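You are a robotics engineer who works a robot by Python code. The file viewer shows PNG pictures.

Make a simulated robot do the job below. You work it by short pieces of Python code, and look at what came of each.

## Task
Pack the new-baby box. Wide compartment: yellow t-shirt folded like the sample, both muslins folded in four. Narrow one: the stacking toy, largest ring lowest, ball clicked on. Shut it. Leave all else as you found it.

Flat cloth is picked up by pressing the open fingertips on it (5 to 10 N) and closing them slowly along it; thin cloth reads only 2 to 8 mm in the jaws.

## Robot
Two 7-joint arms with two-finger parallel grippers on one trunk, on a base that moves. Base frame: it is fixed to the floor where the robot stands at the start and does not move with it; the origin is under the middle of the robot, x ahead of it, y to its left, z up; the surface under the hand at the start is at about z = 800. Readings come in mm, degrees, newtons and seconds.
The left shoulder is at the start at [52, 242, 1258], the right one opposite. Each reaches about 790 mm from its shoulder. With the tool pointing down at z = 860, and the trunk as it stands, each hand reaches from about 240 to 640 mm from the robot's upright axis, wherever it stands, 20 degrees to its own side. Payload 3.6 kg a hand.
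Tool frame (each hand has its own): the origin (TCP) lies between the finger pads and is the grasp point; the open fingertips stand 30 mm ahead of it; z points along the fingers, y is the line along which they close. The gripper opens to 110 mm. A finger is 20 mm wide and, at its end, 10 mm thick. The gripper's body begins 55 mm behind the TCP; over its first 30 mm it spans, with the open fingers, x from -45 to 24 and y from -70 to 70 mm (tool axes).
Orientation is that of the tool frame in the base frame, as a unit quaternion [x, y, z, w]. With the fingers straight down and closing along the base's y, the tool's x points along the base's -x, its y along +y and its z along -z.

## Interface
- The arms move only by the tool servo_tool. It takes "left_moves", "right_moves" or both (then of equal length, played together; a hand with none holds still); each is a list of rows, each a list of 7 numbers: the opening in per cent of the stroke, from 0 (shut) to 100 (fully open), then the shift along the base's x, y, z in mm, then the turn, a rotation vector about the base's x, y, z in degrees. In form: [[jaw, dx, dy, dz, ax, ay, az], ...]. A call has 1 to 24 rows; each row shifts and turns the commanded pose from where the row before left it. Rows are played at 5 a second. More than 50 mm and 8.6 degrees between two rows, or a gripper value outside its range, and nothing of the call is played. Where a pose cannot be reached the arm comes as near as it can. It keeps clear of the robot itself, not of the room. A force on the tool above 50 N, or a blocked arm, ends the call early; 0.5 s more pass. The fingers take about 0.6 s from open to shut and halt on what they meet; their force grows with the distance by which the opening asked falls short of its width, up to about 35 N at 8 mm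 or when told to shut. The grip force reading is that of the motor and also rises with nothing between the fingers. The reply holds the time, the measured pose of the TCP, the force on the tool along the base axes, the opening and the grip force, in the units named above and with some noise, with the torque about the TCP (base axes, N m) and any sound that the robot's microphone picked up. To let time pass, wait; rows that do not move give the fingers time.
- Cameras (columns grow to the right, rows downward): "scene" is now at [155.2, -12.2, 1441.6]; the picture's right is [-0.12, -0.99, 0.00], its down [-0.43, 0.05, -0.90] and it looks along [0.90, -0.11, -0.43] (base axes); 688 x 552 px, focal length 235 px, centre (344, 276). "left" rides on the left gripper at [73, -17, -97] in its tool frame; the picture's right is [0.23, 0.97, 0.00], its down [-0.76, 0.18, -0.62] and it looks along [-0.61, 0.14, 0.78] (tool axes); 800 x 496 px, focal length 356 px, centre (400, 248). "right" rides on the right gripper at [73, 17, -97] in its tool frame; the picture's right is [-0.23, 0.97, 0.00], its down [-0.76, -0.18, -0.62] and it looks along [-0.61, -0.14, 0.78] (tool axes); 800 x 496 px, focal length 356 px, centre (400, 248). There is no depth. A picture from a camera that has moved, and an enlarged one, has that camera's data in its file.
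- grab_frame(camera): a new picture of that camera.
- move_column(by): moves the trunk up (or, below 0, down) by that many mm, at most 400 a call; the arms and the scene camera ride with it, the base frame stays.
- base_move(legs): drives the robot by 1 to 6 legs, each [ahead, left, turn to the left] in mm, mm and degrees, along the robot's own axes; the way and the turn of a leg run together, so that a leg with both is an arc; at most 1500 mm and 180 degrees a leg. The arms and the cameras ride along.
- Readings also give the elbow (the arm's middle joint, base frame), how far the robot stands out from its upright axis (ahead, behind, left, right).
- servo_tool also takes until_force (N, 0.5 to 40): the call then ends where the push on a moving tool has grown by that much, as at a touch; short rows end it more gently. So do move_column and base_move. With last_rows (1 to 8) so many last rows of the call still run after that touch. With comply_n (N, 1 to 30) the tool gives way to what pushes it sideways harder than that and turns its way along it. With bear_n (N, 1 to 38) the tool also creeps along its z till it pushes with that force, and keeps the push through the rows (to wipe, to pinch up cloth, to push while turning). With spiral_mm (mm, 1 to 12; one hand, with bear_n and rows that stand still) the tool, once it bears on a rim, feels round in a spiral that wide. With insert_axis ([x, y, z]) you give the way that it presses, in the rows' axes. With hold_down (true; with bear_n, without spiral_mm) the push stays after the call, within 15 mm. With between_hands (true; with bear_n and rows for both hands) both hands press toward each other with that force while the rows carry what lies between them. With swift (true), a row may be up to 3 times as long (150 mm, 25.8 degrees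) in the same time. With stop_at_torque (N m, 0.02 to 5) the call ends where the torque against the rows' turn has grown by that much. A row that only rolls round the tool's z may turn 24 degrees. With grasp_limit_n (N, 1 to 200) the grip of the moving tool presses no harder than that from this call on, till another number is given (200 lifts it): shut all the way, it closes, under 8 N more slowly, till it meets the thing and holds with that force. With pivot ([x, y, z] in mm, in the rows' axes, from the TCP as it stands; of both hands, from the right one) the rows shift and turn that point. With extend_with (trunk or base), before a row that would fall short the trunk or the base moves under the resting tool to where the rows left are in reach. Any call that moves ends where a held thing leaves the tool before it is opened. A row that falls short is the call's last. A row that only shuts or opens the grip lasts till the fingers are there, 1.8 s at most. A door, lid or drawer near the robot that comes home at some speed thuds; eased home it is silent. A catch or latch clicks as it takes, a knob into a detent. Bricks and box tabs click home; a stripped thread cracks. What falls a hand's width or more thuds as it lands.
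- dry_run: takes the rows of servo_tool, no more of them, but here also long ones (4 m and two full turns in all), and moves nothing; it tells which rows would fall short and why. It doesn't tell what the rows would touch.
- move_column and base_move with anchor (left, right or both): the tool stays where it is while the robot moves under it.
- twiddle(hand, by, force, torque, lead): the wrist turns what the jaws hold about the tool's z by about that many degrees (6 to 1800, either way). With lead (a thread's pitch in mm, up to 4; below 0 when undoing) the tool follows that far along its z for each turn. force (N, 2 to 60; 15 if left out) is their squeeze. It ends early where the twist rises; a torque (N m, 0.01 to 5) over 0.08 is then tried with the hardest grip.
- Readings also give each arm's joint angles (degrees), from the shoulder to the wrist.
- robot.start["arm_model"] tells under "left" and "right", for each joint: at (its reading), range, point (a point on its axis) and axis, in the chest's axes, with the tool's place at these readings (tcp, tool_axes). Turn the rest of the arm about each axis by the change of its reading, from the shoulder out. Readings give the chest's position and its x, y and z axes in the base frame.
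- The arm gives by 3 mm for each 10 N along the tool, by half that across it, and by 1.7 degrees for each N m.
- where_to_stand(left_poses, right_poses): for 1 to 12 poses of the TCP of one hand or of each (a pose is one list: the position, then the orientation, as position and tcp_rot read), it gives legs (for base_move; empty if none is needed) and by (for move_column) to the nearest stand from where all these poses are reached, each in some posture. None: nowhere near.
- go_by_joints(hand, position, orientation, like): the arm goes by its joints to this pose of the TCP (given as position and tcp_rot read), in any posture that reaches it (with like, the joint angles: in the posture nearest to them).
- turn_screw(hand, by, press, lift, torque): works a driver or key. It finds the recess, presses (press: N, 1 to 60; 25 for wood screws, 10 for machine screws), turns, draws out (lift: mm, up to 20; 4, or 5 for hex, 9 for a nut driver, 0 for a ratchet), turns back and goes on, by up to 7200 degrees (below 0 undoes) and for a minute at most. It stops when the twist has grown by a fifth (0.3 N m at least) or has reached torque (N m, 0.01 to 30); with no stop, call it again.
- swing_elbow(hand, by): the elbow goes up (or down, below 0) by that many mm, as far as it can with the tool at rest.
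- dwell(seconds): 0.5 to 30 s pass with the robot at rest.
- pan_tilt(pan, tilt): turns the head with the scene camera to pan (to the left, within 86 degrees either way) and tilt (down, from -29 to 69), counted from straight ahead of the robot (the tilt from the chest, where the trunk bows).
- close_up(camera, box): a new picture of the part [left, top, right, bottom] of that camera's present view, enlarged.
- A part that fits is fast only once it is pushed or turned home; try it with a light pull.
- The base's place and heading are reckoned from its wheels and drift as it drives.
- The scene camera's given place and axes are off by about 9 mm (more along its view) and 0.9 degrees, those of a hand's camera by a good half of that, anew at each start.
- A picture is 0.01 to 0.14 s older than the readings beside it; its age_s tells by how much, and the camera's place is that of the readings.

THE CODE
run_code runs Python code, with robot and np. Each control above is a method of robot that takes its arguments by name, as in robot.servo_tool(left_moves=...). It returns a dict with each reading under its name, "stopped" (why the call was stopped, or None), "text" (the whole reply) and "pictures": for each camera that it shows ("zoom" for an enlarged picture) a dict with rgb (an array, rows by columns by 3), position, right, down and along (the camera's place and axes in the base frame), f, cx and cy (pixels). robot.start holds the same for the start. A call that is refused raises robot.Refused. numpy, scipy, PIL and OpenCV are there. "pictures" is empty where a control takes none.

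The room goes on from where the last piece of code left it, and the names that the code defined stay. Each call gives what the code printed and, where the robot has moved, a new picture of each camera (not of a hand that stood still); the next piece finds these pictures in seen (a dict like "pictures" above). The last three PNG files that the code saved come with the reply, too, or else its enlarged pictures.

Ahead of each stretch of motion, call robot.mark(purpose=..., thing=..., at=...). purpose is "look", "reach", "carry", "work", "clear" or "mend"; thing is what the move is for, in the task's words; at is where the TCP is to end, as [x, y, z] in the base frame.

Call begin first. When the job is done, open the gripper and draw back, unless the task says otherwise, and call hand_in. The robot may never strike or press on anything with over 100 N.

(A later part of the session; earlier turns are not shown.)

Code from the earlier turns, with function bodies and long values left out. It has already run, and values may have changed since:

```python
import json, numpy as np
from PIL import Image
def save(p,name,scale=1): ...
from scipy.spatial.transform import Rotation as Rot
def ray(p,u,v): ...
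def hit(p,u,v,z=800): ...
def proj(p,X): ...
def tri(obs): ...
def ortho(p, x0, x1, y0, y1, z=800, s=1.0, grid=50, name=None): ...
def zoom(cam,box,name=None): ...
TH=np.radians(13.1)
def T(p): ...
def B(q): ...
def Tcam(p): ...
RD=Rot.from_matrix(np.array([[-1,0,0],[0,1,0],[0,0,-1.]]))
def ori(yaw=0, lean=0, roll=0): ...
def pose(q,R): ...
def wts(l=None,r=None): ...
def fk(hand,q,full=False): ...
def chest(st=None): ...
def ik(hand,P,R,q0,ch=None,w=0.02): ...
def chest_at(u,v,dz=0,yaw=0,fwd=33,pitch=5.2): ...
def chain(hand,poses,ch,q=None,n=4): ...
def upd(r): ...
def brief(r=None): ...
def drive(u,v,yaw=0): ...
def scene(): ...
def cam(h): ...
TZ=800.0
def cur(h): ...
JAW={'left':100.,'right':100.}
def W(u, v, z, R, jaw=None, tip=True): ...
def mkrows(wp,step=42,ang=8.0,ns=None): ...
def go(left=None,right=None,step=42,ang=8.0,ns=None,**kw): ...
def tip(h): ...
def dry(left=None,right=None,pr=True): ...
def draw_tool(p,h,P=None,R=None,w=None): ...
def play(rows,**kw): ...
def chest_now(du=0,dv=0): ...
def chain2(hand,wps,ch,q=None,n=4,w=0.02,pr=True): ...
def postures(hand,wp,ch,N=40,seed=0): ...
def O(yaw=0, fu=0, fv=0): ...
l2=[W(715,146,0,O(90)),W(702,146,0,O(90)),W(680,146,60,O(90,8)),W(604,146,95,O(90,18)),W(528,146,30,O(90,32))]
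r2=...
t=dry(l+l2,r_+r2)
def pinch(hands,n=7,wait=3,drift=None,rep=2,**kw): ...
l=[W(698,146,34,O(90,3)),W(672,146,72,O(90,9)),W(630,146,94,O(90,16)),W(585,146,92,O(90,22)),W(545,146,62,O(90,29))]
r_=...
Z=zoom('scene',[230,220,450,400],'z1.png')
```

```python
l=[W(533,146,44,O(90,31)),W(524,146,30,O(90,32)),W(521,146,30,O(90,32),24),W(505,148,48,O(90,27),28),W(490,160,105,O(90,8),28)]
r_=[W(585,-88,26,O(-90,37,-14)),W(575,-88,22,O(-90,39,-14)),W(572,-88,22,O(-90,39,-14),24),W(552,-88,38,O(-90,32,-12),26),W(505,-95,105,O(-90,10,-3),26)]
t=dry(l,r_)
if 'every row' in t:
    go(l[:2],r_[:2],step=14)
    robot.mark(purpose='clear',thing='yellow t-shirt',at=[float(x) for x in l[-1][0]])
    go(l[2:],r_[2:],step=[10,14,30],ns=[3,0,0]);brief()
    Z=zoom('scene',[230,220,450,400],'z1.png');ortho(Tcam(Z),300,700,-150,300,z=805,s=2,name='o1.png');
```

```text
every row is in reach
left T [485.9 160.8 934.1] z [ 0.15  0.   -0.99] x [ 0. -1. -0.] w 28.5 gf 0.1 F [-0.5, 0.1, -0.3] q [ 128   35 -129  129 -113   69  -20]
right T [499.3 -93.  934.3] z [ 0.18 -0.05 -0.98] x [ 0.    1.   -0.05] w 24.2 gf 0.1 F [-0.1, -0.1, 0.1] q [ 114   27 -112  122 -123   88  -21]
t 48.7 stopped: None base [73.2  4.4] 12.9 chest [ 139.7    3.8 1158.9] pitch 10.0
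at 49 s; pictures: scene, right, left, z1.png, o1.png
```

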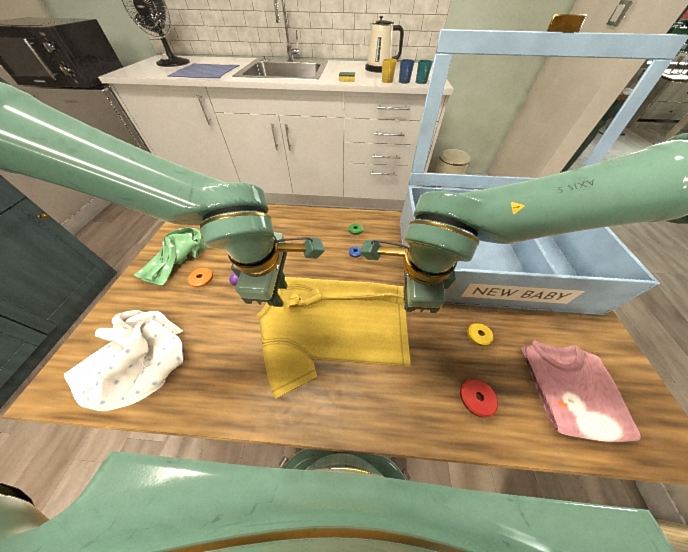

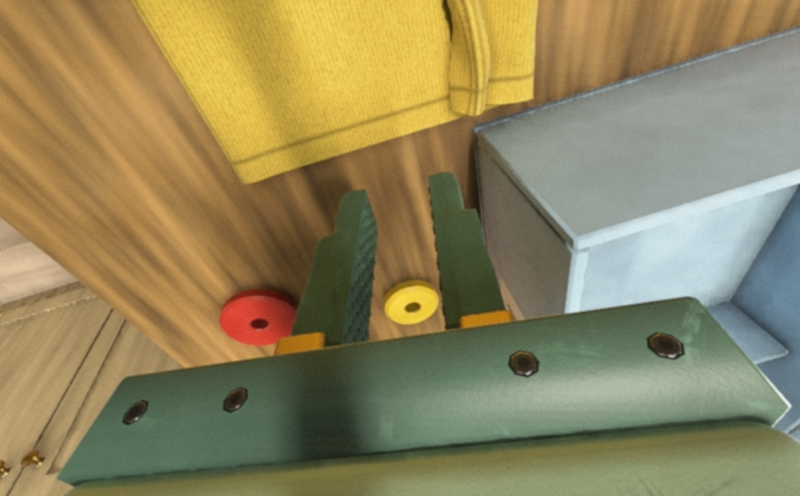

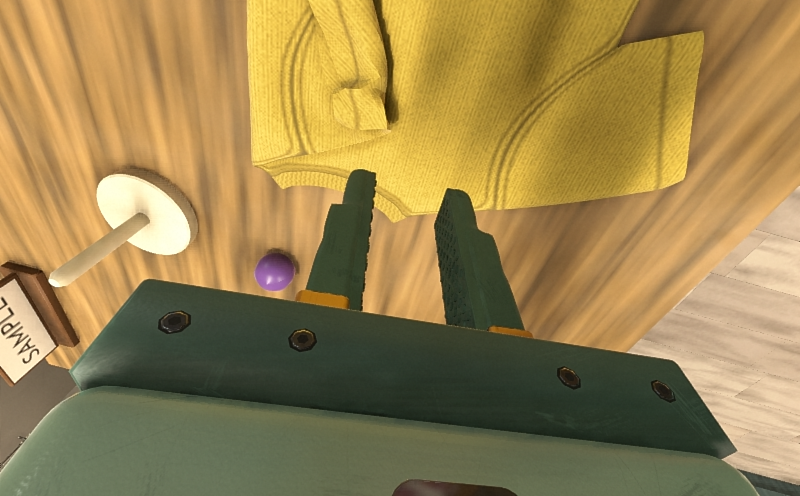

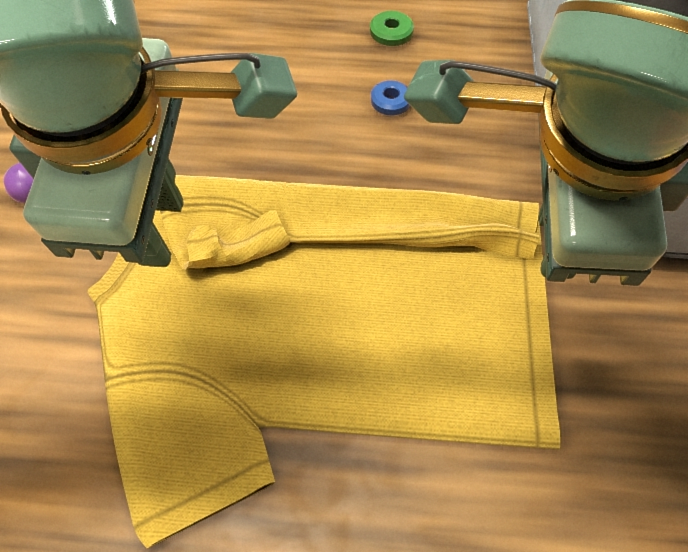

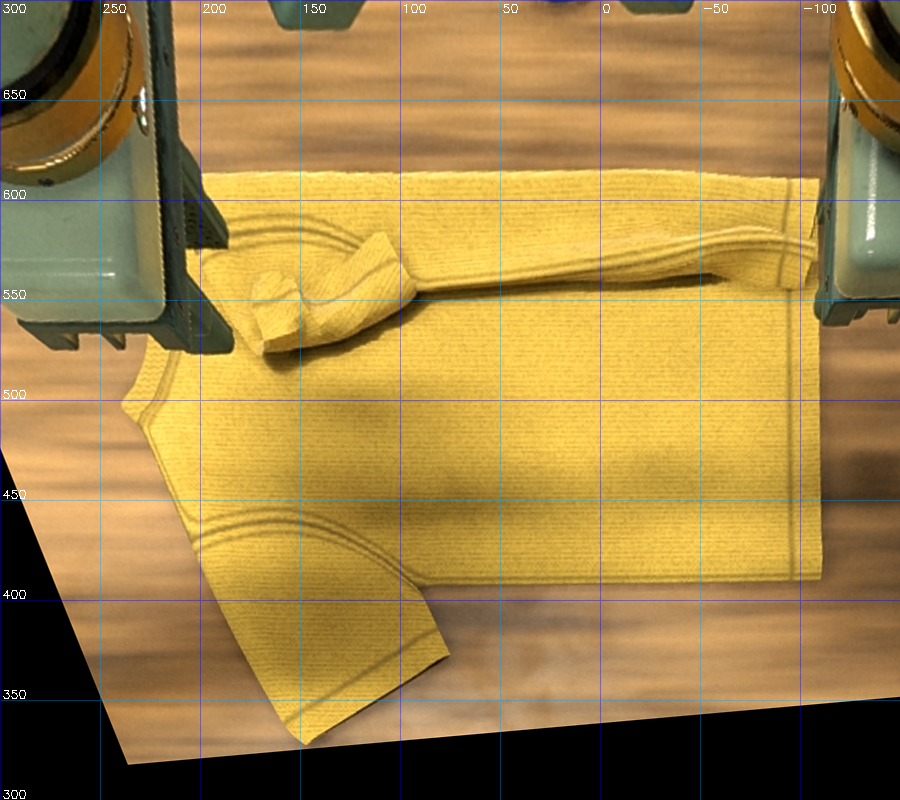

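```python
Za=zoom('left',[230,0,470,200],'z1.png');Zb_=zoom('right',[380,0,580,140],'z2.png');Zc=zoom('scene',[275,268,415,318],'z3.png')
```

```text
at 49 s; pictures: z1.png, z2.png, z3.png
```

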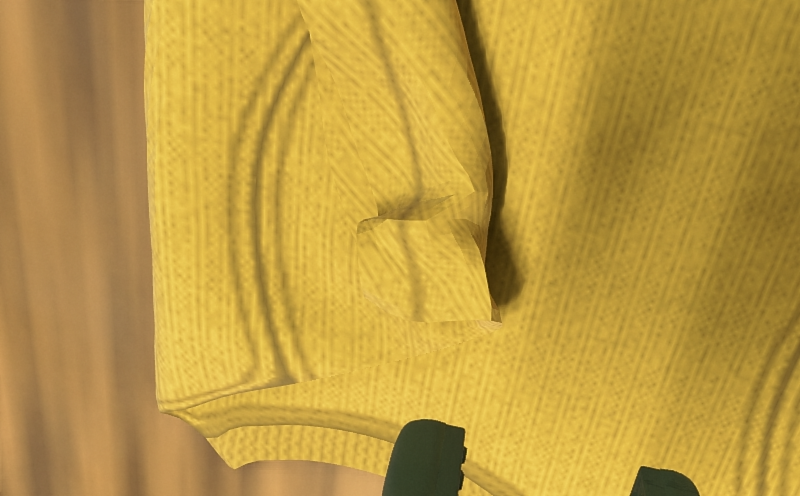

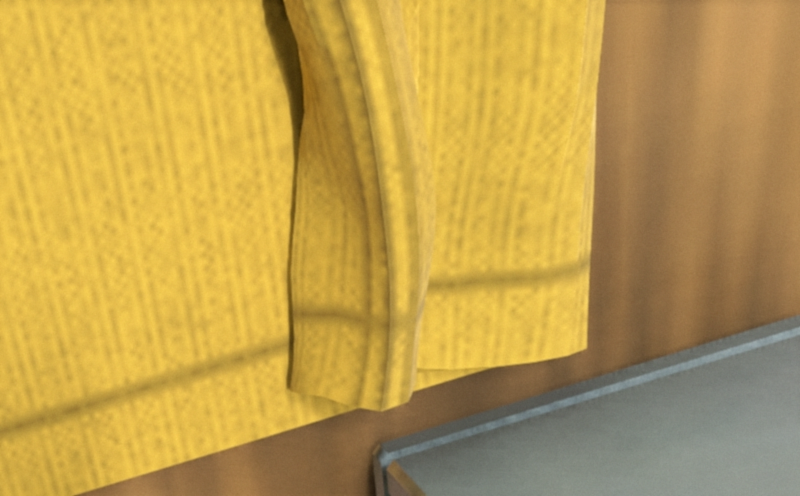

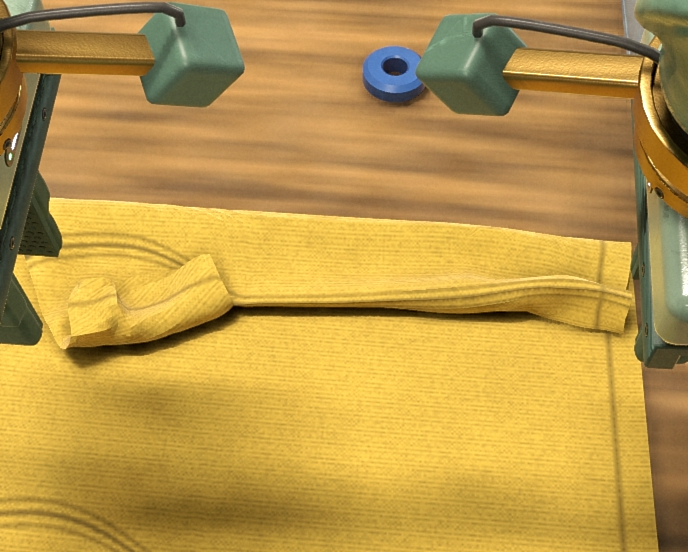

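```python
def tt(*obs):
    X,e=tri(obs);t=T(X);t[2]-=TZ;return t.round(1),e
print('tip curl',tt((Zc,70,334),(Za,490,320)))
print('tip curl2',tt((Zc,115,281),(Za,360,222)))
print('shoulder',tt((Zc,30,258),(Za,260,388)))
print('roll inner',tt((Zc,625,333),(Zb_,290,388)))
print('roll top',tt((Zc,632,296),(Zb_,410,400)))
print('fold corner',tt((Zc,631,242),(Zb_,587,350)))
Lp,Rp,S=cam('left'),cam('right'),scene()
print('near cuff corner',tt((Z,274,483),(Lp,703,31)),tt((Z,149,547),(Lp,685,182)))
print('near hem corner',tt((Z,559,447),(Rp,247,183)))
```

```text
tip curl (array([508.6, 156.9,  43.5]), [array([-1.5, -0.5]), array([ 1.1, -3.2])])
tip curl2 (array([539.4, 143.7,  42.7]), [array([-3.5, -0.9]), array([ 1.8, -8.4])])
shoulder (array([564.7, 196.4,  21.9]), [array([-5.4, -4.8]), array([  8.3, -10.9])])
roll inner (array([ 553.7, -103.3,    8. ]), [array([ 1.7, -0.9]), array([-3.2, -4.4])])
roll top (array([ 571.9, -107.5,   15.3]), [array([ 3.8, -2.8]), array([-9.1, -9.8])])
fold corner (array([ 604.6, -108.6,   15.6]), [array([ 2.7, -2.7]), array([-8.6, -7. ])])
near cuff corner (array([370.3,  77.2,   8.5]), [array([-4. ,  0.5]), array([ 2.5, -6.1])]) (array([327.3, 147.3,  10.7]), [array([-5. , -0.8]), array([ 2.8, -4.8])])
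near hem corner (array([ 4.129e+02, -1.131e+02,  3.000e-01]), [array([ 2.8, -0.7]), array([-1.9, -2.5])])
at 49 s; pictures: none, as the robot has not moved
```

```python
l=[W(560,142,62,O(90),0),W(588,138,45,O(90),0),W(590,138,19,O(90),0),W(545,140,14,O(90)),W(468,146,10,O(90)),W(450,150,60,O(90),20)]
r_=[W(560,-80,62,O(-90,0,-12),0),W(596,-78,42,O(-90,0,-14),0),W(597,-78,18,O(-90,0,-14),0),W(570,-78,12,O(-90,0,-14)),W(515,-78,9,O(-90,0,-14)),W(480,-85,60,O(-90,0,-5),20)]
t=dry(l,r_)
if 'every row' in t:
    robot.mark(purpose='mend',thing='brush the curled edge of the yellow t-shirt flat',at=[float(x) for x in l[-2][0]])
    go(l,r_,step=[30,20,14,14,16,25]);brief()
    Z=zoom('scene',[230,220,450,400],'z1.png');ortho(Tcam(Z),300,700,-150,300,z=805,s=2,name='o1.png');
```

```text
every row is in reach
left T [450.5 149.6 890. ] z [-0.01 -0.   -1.  ] x [ 0. -1.  0.] w 19.9 gf 0.0 F [0.1, 0.2, -0.3] q [ 118   34 -126  128 -113   71  -20]
right T [480.  -82.9 890.3] z [ 0.   -0.09 -1.  ] x [ 0.    1.   -0.09] w 19.9 gf 0.0 F [0.3, -0.4, -0.4] q [ 108   22 -114  115 -117   87  -24]
t 53.2 stopped: None base [73.1  4.4] 12.9 chest [ 138.9    4.  1160.7] pitch 9.9
at 53 s; pictures: scene, right, left, z1.png, o1.png
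```

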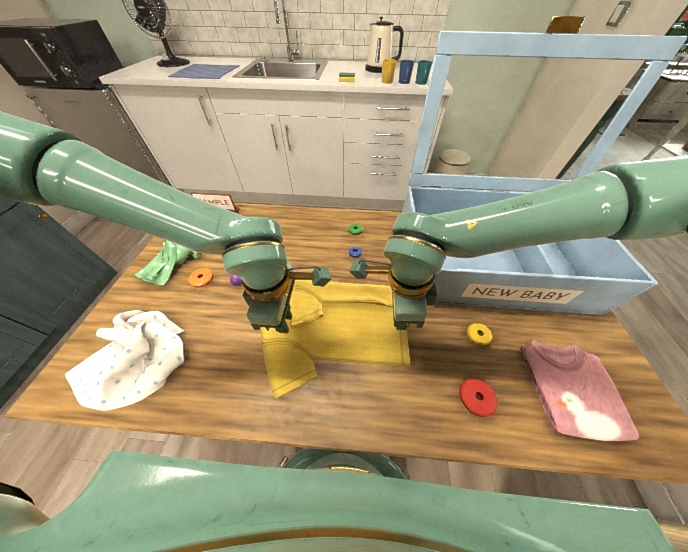

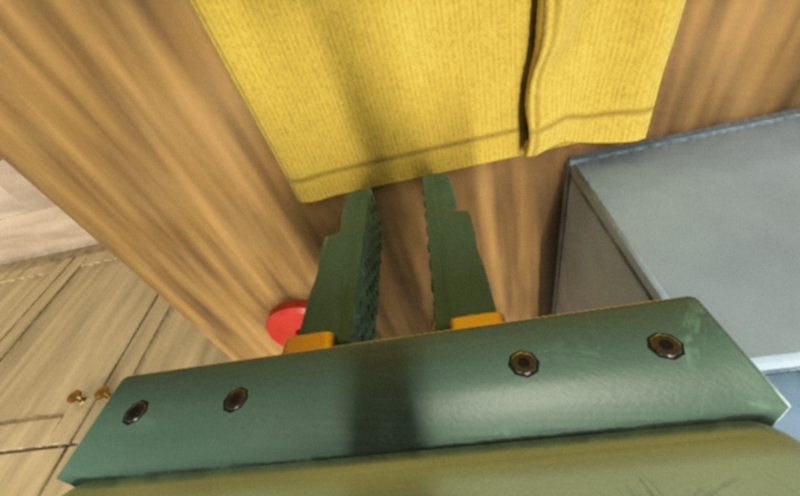

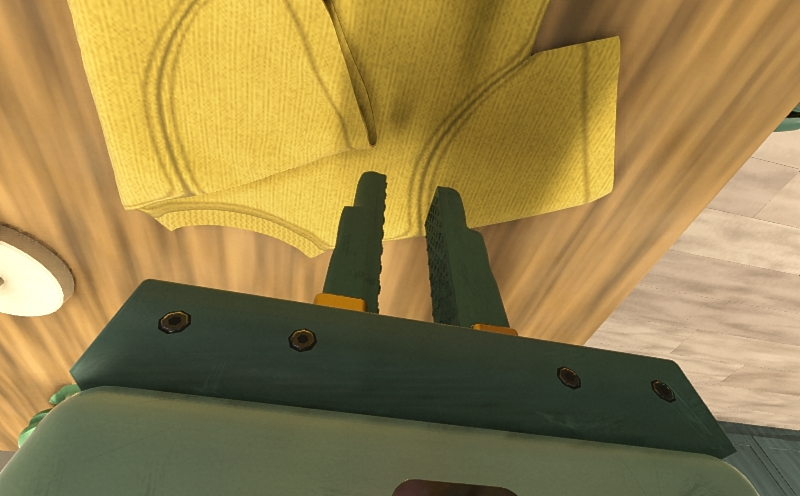

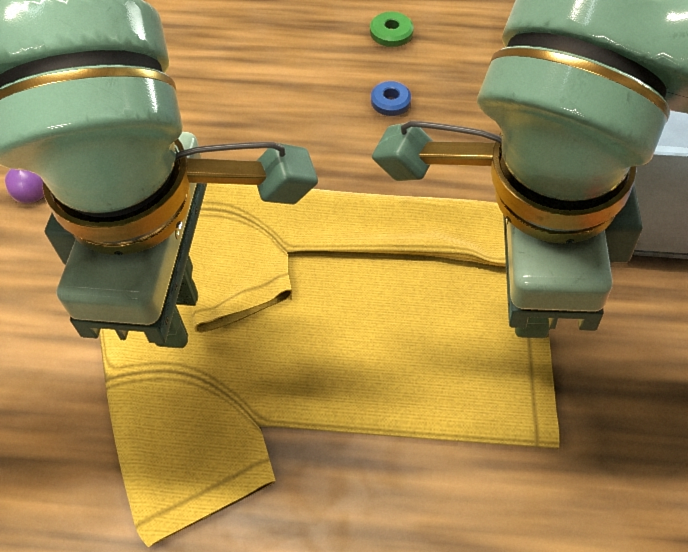

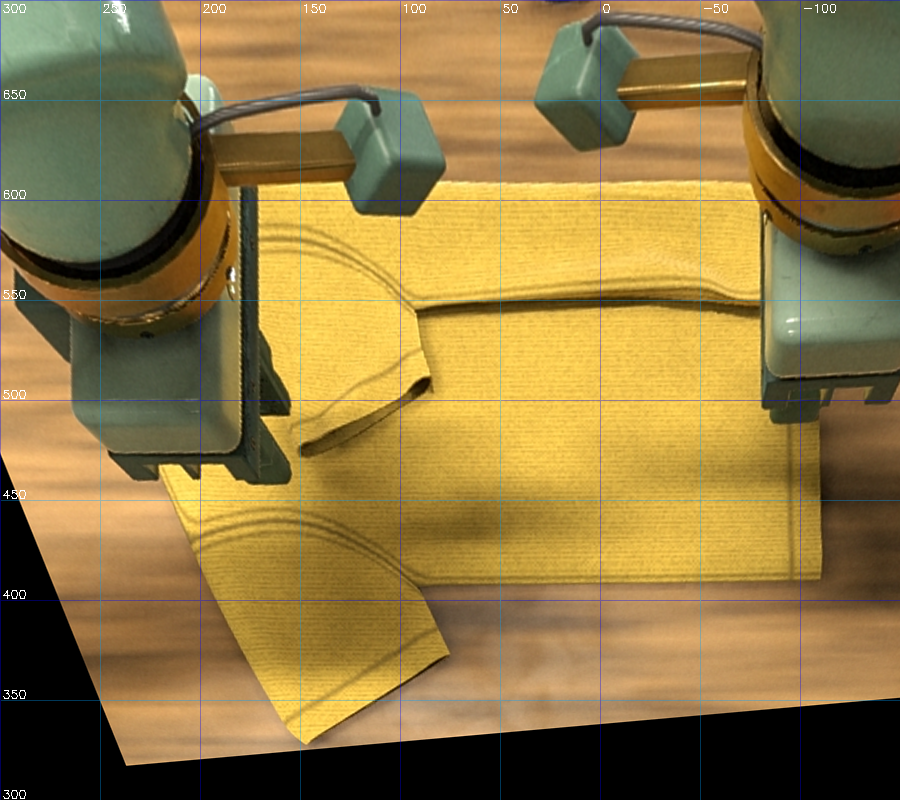

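```python
Lp,Rp=cam('left'),cam('right')
print('L: cuff',T(hit(Lp,613,190,803)),T(hit(Lp,619,37,803)),'fold',T(hit(Lp,124,208,806)),T(hit(Lp,72,5,806)),'collar',T(hit(Lp,172,230,803)),T(hit(Lp,315,257,803)))
print('R: hem',T(hit(Rp,300,202,801)),T(hit(Rp,193,5,801)),'fold',T(hit(Rp,645,138,804)))
l=[W(400,146,40,O(90),28),W(355,146,22,O(90),28),W(355,146,7,O(90))]
r_=[W(450,-90,42,O(-90),26),W(434,-92,22,O(-90),26),W(434,-92,4,O(-90))]
l2=[W(367,146,2,O(90)),W(373,146,34,O(90,-5)),W(400,146,72,O(90,-12)),W(442,146,94,O(90,-20)),W(487,146,92,O(90,-26)),W(525,146,62,O(90,-30)),W(544,146,24,O(90,-25)),W(610,146,16,O(90,0))]
r2=[W(445,-92,0,O(-90)),W(446,-92,12,O(-90,-4)),W(452,-92,21,O(-90,-11)),W(462,-92,26,O(-90,-19)),W(474,-92,26,O(-90,-27,-4)),W(484,-92,22,O(-90,-30,-8)),W(496,-92,14,O(-90,-25,-10)),W(545,-88,10,O(-90,0,-14))]
t=dry(l+l2,r_+r2)
```

```text
L: cuff [322.2 149.5 803. ] [365.7  79.4 803. ] fold [601.6 224.4 806. ] [598.8 121.3 806. ] collar [578.3 237.7 803. ] [488.4 240.1 803. ]
R: hem [ 410.8 -115.1  801. ] [410.  -10.5 801. ] fold [ 608.6 -119.4  804. ]
every row is in reach
at 53 s; pictures: scene
```

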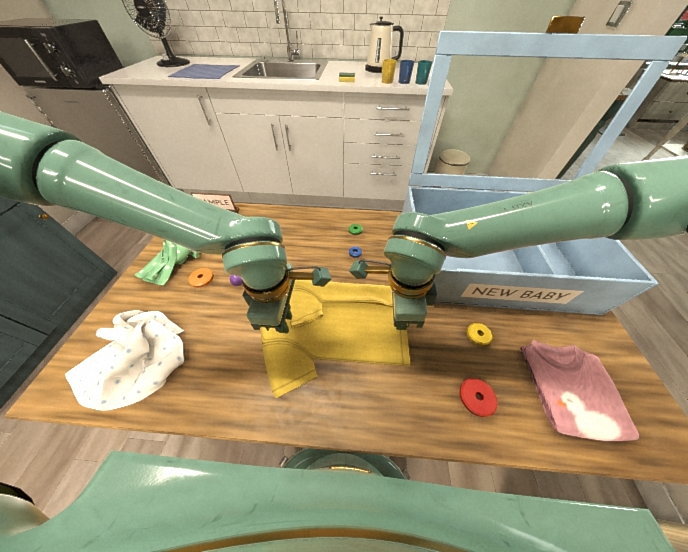

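```python
l=[W(400,146,42,O(90),28),W(356,146,24,O(90),28),W(353,146,7,O(90))]
r_=[W(452,-90,44,O(-90,0,-10),26),W(435,-91,24,O(-90,0,-14),26),W(433,-92,6,O(-90,0,-14))]
t=dry(l,r_)
if 'every row' in t:
    robot.mark(purpose='reach',thing='yellow t-shirt, near sleeve tip and hem corner',at=[float(x) for x in l[-1][0]])
    go(l,r_,step=[30,26,10]);brief()
    robot.mark(purpose='work',thing='pinch the yellow t-shirt',at=[float(x) for x in W(365,146,2,O(90))[0]])
    r=pinch(['left','right'],7,wait=4,drift={'left':[12,0,0],'right':[11,0,0]});brief();print(tip('left'),tip('right'))
```

```text
every row is in reach
left T [352.7 146.  836.9] z [ 0.  0. -1.] x [ 0. -1. -0.] w 28.1 gf 0.1 F [-0.3, -0.1, -0.6] q [ 108   29 -132  142 -138   73    7]
right T [433.  -84.6 834.9] z [-0.   -0.24 -0.97] x [ 0.    0.97 -0.24] w 26.5 gf 0.1 F [0.5, -0.3, 0.0] q [ 103   14 -120  116 -124   90  -14]
t 54.9 stopped: None base [73.2  4.4] 12.9 chest [ 139.3    3.8 1159.9] pitch 10.0
left T [362.9 145.4 833.1] z [-0. -0. -1.] x [-0. -1.  0.] w 2.7 gf 29.8 F [-2.2, -0.3, 6.5] q [ 108   29 -132  139 -136   71    4]
right T [442.5 -85.8 831. ] z [-0.   -0.24 -0.97] x [-0.    0.97 -0.24] w 2.3 gf 34.7 F [-1.5, -0.3, 6.3] q [ 103   15 -121  115 -124   89  -16]
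t 59.4 stopped: None base [73.1  4.4] 12.9 chest [ 138.2    3.8 1159.8] pitch 9.9
[362.8 145.4   3.1] [442.4 -92.9   1.8]
at 59 s; pictures: scene, right, left
```

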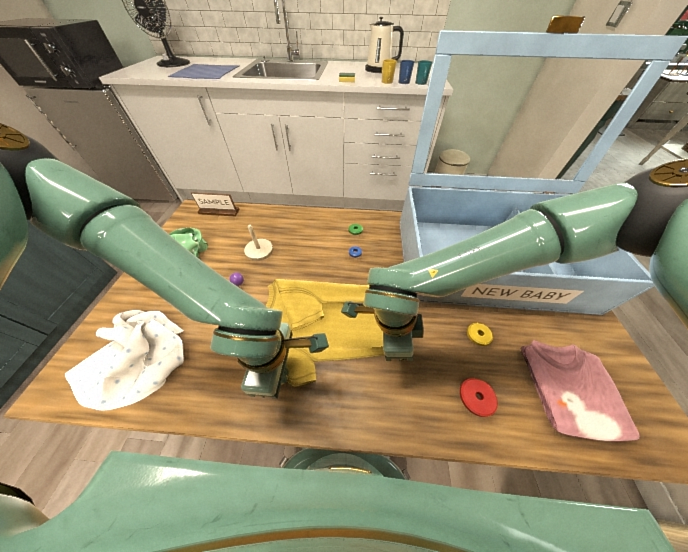

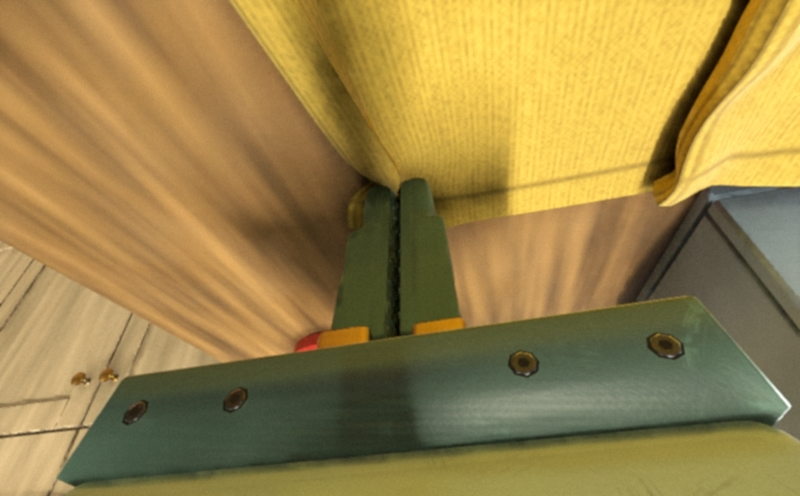

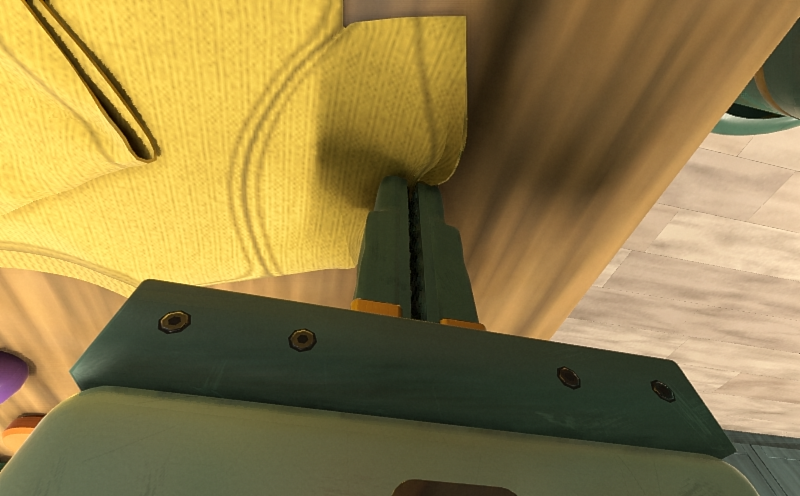

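```python
l=[W(459-a,146,z,O(90,-f)) for a,z,f in[(89,34,5),(63,72,12),(22,94,19),(-21,92,25),(-61,64,30),(-73,48,31),(-80,34,31)]]
r_=[W(463-a,-92,z,O(-90,-f,-14)) for a,z,f in[(19,13,4),(14,22,11),(5,27,18),(-5,28,24),(-15,26,29),(-24,24,32),(-32,21,33)]]
t=dry(l,r_)
if 'every row' in t:
    robot.mark(purpose='work',thing='fold the near side of the yellow t-shirt',at=[float(x) for x in l[-1][0]])
    go(l,r_,step=[26,26,26,26,26,14,14]);brief()
    Z=zoom('scene',[230,220,450,400],'z1.png');ortho(Tcam(Z),300,700,-150,300,z=805,s=2,name='o1.png');
```

```text
every row is in reach
left T [556.4 146.4 856.9] z [-0.51  0.   -0.86] x [-0. -1. -0.] w 2.3 gf 29.4 F [-0.2, 0.4, -0.4] q [ 104   17 -125   71  -81   98  -80]
right T [512.6 -84.7 842.3] z [-0.53 -0.25 -0.81] x [-0.13  0.97 -0.21] w 2.0 gf 34.7 F [1.0, 0.0, -0.2] q [  99    6 -122   72  -94  109  -72]
t 62.6 stopped: None base [73.2  4.4] 12.9 chest [ 139.5    4.  1159.6] pitch 10.0
at 63 s; pictures: scene, right, left, z1.png, o1.png
```

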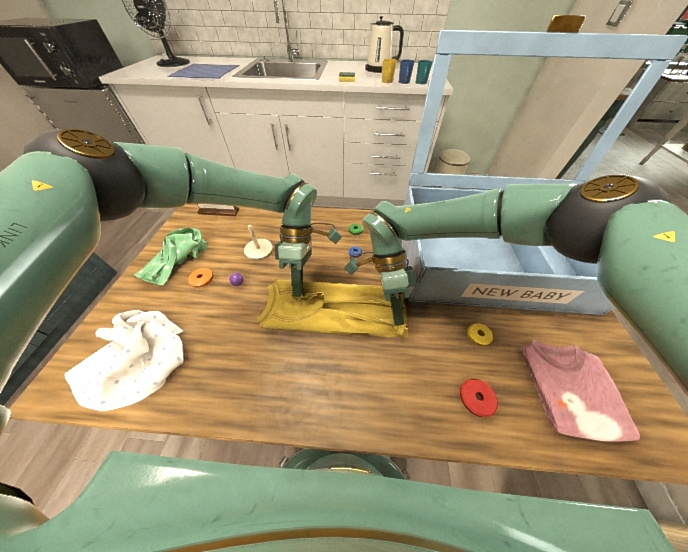

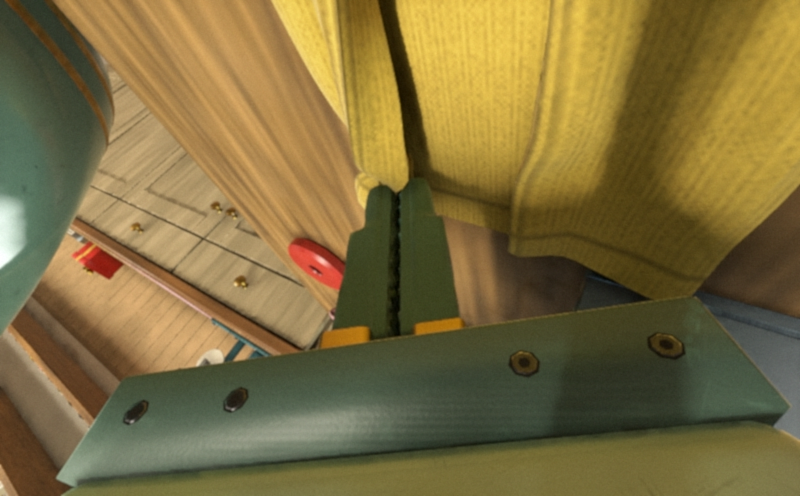

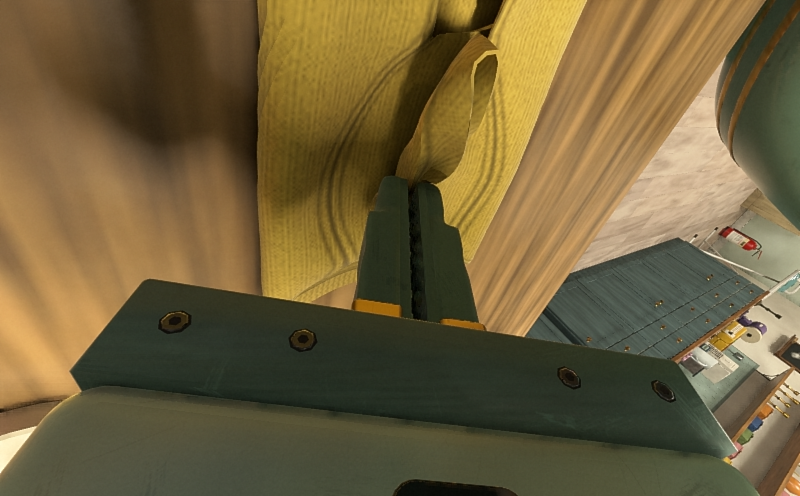

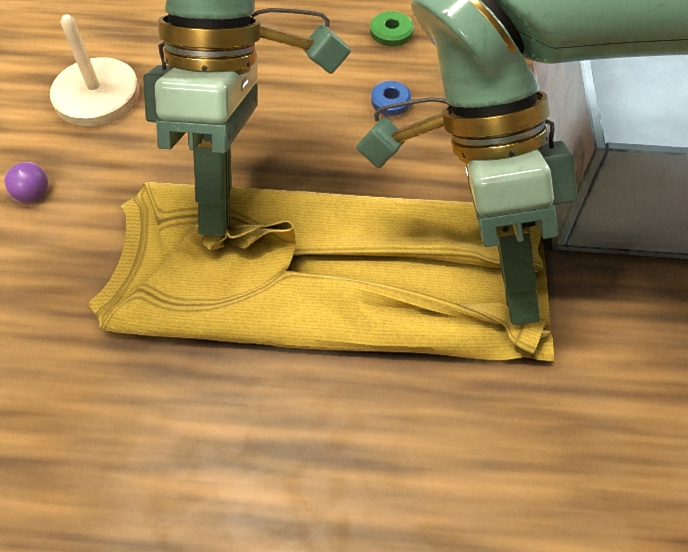

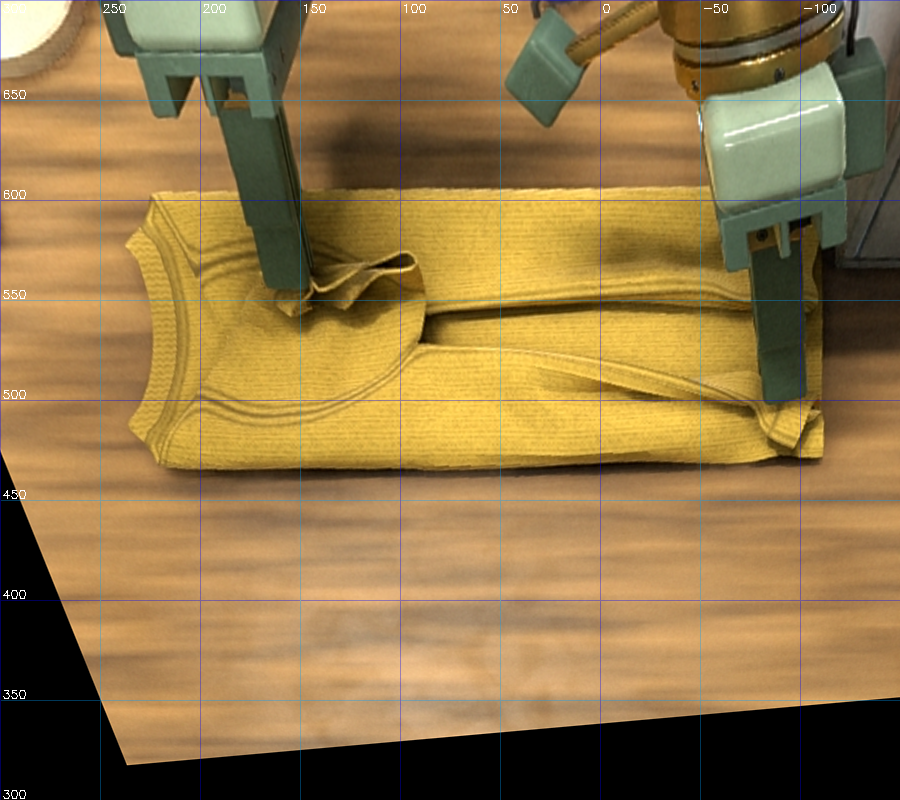

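```python
l=[W(541,146,34,O(90,-31),24),W(545,144,56,O(90,-18),18),W(512,138,50,O(90,-6),0),W(505,136,26,O(90),0),W(555,138,19,O(90)),W(606,144,17,O(90)),W(600,150,75,O(90),20)]
r_=[W(497,-92,22,O(-90,-33,-14),24),W(500,-88,44,O(-90,-20,-14),18),W(468,-84,40,O(-90,-6,-14),0),W(462,-84,19,O(-90,0,-14),0),W(492,-84,13,O(-90,0,-14)),W(530,-84,11,O(-90,0,-14)),W(530,-80,70,O(-90,0,-10),20)]
t=dry(l,r_)
if 'every row' in t:
    robot.mark(purpose='work',thing='smooth the near flap of the yellow t-shirt',at=[float(x) for x in l[-2][0]])
    go(l,r_,step=[10,16,20,14,16,16,25],ns=[3,0,0,0,0,0,0]);brief()
    Z=zoom('scene',[230,220,450,400],'z1.png');ortho(Tcam(Z),400,700,-150,300,z=808,s=2,name='o1.png');
```

```text
every row is in reach
left T [601.1 150.1 904.9] z [-0.  0. -1.] x [-0. -1. -0.] w 20.3 gf 0.2 F [-0.2, 0.1, -0.3] q [ 116   26 -124   93  -96   74  -52]
right T [530.2 -74.4 899.6] z [ 0.   -0.17 -0.99] x [ 0.    0.99 -0.17] w 19.9 gf 0.0 F [0.5, 0.1, -0.4] q [ 111   16 -116  102 -111   90  -34]
t 67.4 stopped: None base [73.2  4.4] 12.9 chest [ 139.8    3.9 1159.3] pitch 10.0
at 67 s; pictures: scene, right, left, z1.png, o1.png
```

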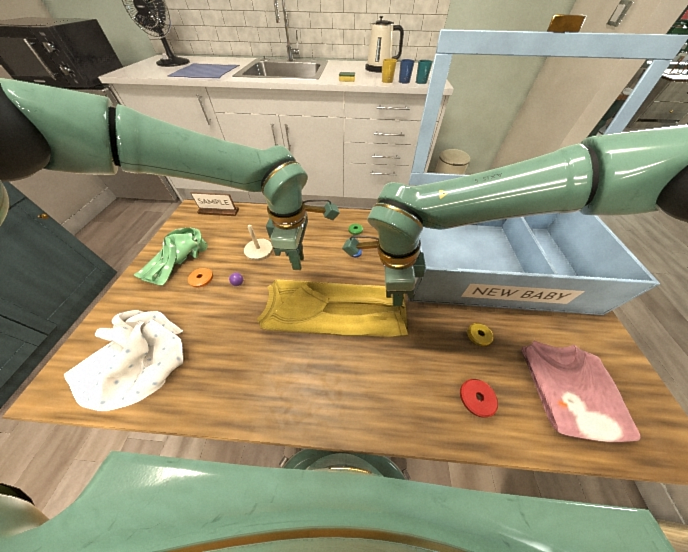

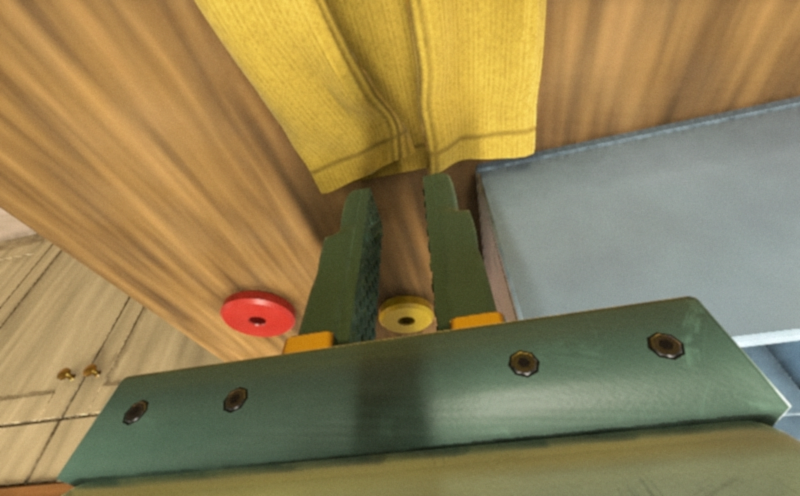

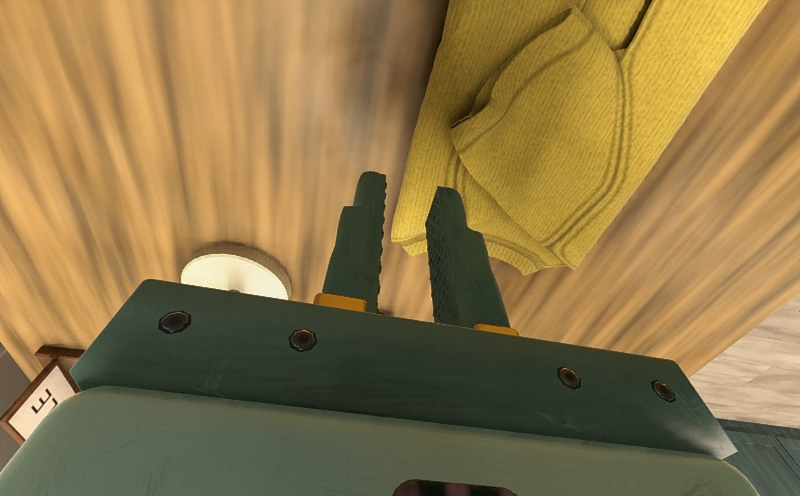

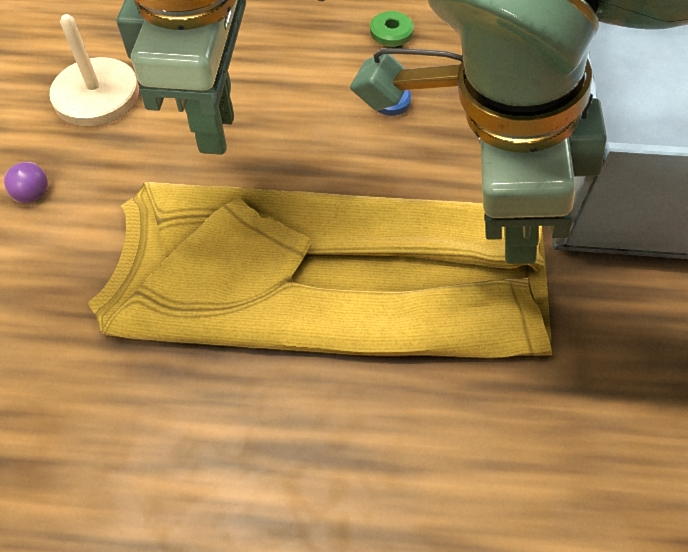

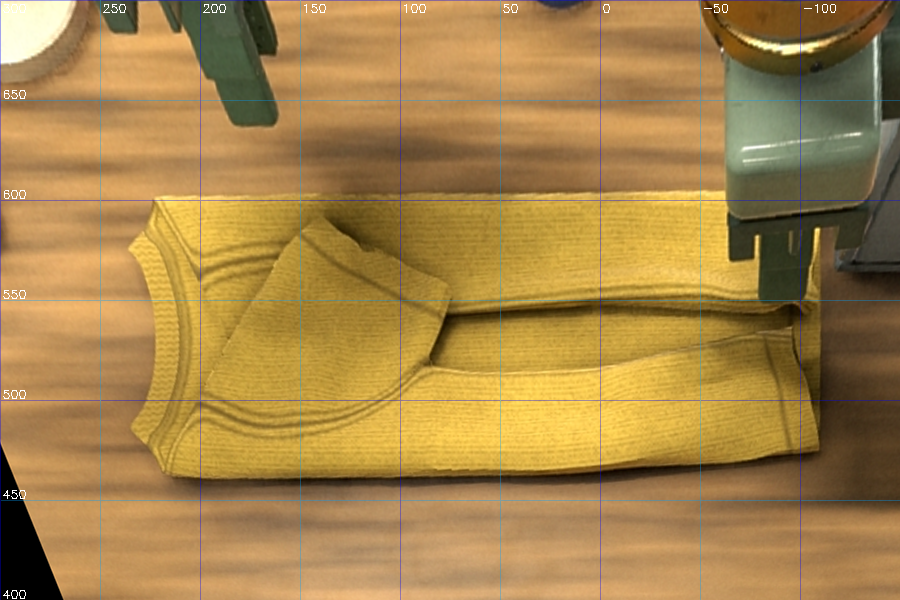

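```python
Rp=cam('right');a=ortho(Tcam(Rp),450,630,-140,0,z=805,s=4,grid=20,name='o2.png')
for y in (0,180):
    l=[W(570,60,85,O(45+y/2,5),34),W(538,-72,45,O(y,12),34),W(537,-74,8,O(y,12))]
    l2=[W(536,-56,3,O(y,12)),W(536,-40,50,O(y,10,-5)),W(534,10,85,O(y,6,-15)),W(532,90,85,O(y,2,-27)),W(531,156,34,O(y,0,-36)),W(531,130,50,O(y,0,0)),W(531,230,22,O(y,0,0))]
    r_=[W(490,-210,140,O(-60),36),W(450,-290,170,O(-30)),W(450,-290,170,O(-30))]
    print(y);t=dry(l+l2,r_+[r_[-1]]*len(l2))
```

```text
0
every row is in reach
180
every row is in reach
at 67 s; pictures: scene, o2.png
```

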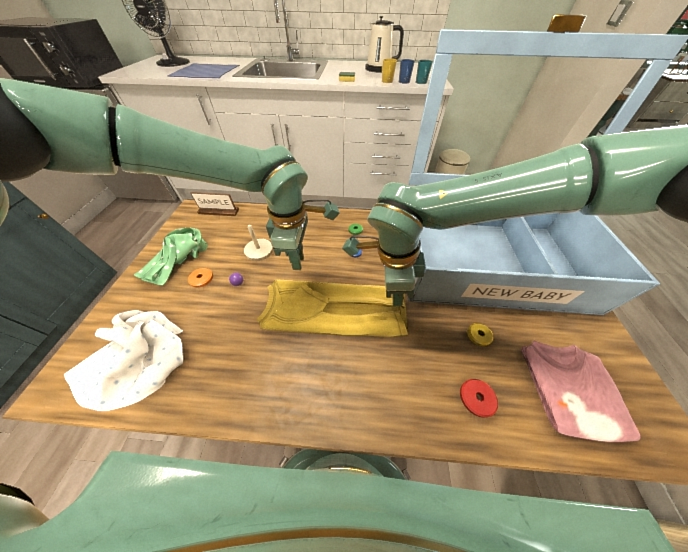

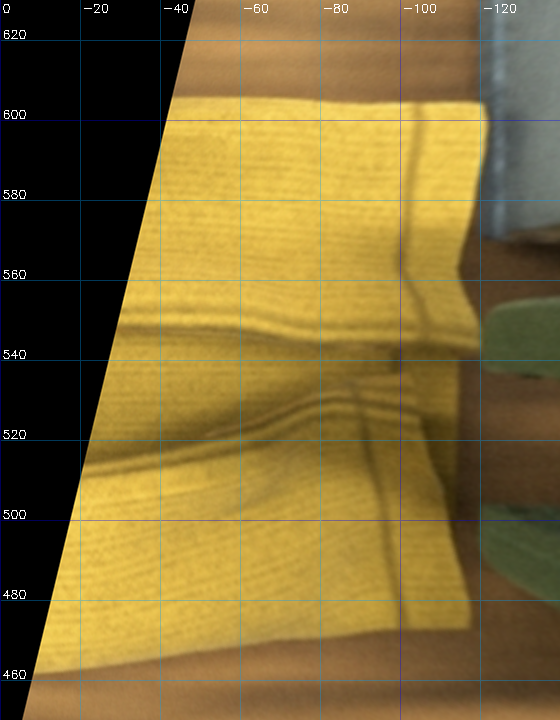

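```python
l=[W(570,60,85,O(135,5),34),W(537,-70,42,O(180,12),34)]
r_=[W(490,-210,140,O(-60),36),W(450,-290,170,O(-30))]
t=dry(l,r_)
if 'every row' in t:
    robot.mark(purpose='reach',thing='yellow t-shirt, middle of the hem',at=[float(x) for x in l[-1][0]])
    go(l,r_,step=[30,26]);brief()
    Lp=cam('left');ortho(Tcam(Lp),450,630,-140,0,z=805,s=4,grid=20,name='o2.png');
```

```text
every row is in reach
left T [530.3 -70.1 870.9] z [ 0.2   0.   -0.98] x [0.98 0.   0.2 ] w 34.3 gf 0.0 F [-0.3, 0.1, -0.4] q [ 106   -5 -115   89 -117   77   75]
right T [ 449.4 -290.3 1000.5] z [ 0.  0. -1.] x [-0.87  0.5   0.  ] w 35.9 gf 0.1 F [0.4, 0.6, 0.1] q [ 139   69 -126  132 -110   98 -121]
t 70.3 stopped: None base [73.1  4.4] 12.9 chest [ 139.4    3.8 1159.1] pitch 10.0
at 70 s; pictures: scene, right, left, o2.png
```

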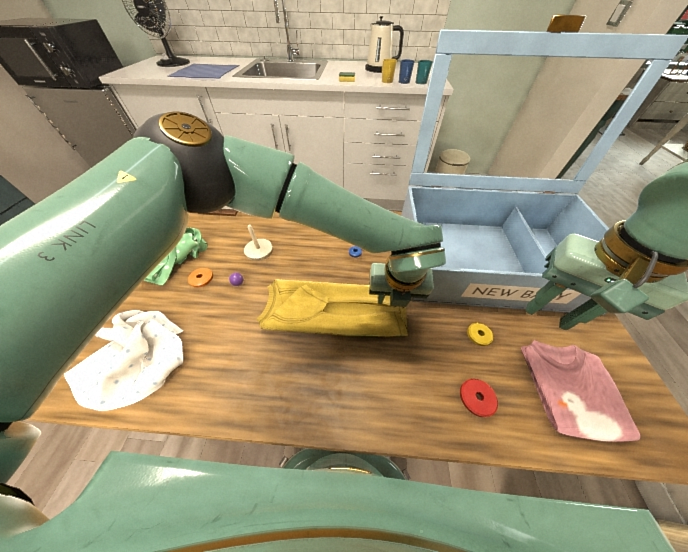

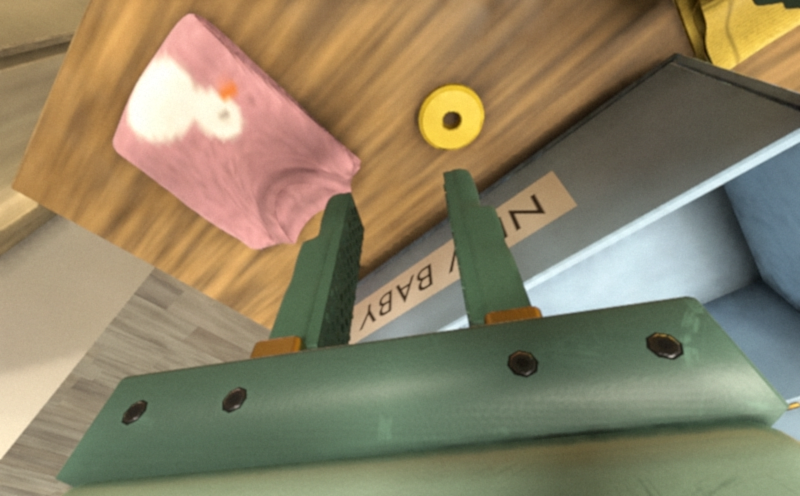

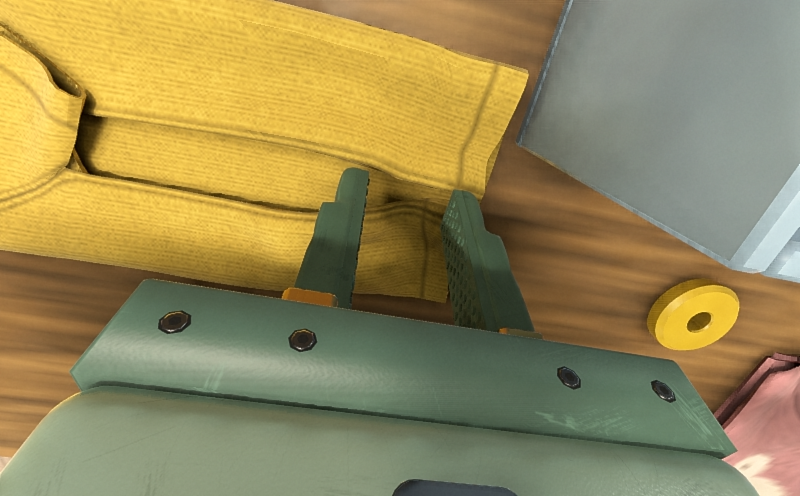

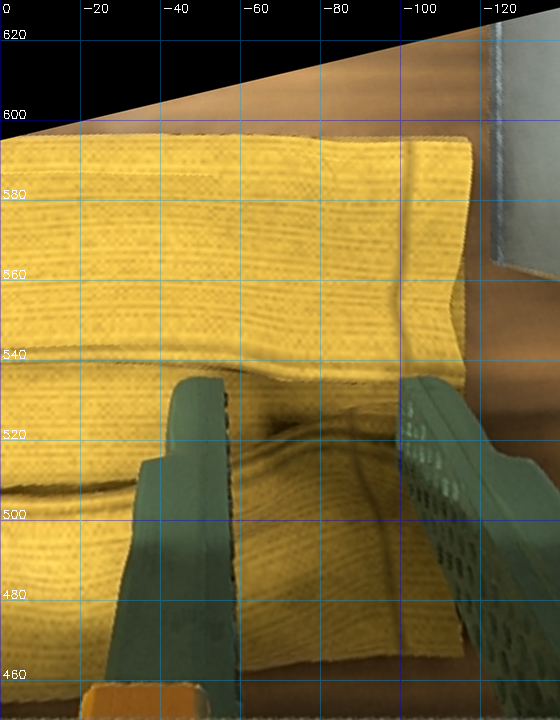

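```python
l=[W(533,-76,22,O(180,12),34),W(533,-76,11,O(180,12),34)]
robot.mark(purpose='work',thing='pinch the hem of the yellow t-shirt',at=[float(x) for x in W(533,-61,5,O(180,12))[0]])
go(l,step=[14,8])
r=pinch(['left'],9,wait=5,drift={'left':[0,15,0]});brief();print(tip('left'))
zoom('left',[250,80,560,290],'z1.png');
```

```text
left T [528.5 -62.7 835.2] z [ 0.21 -0.   -0.98] x [ 0.98 -0.    0.21] w 2.7 gf 28.5 F [0.1, -2.5, 9.1] q [ 102   -5 -118   89 -121   74   78]
right T [ 449.8 -290.6 1000.1] z [ 0.  0. -1.] x [-0.87  0.5   0.  ] w 35.9 gf 0.0 F [0.1, 0.1, -0.2] q [ 138   68 -126  132 -110   98 -121]
t 75.8 stopped: None base [73.2  4.4] 12.9 chest [ 139.     3.4 1159.2] pitch 10.0
[534.9 -62.8   5.9]
at 76 s; pictures: scene, left, z1.png
```

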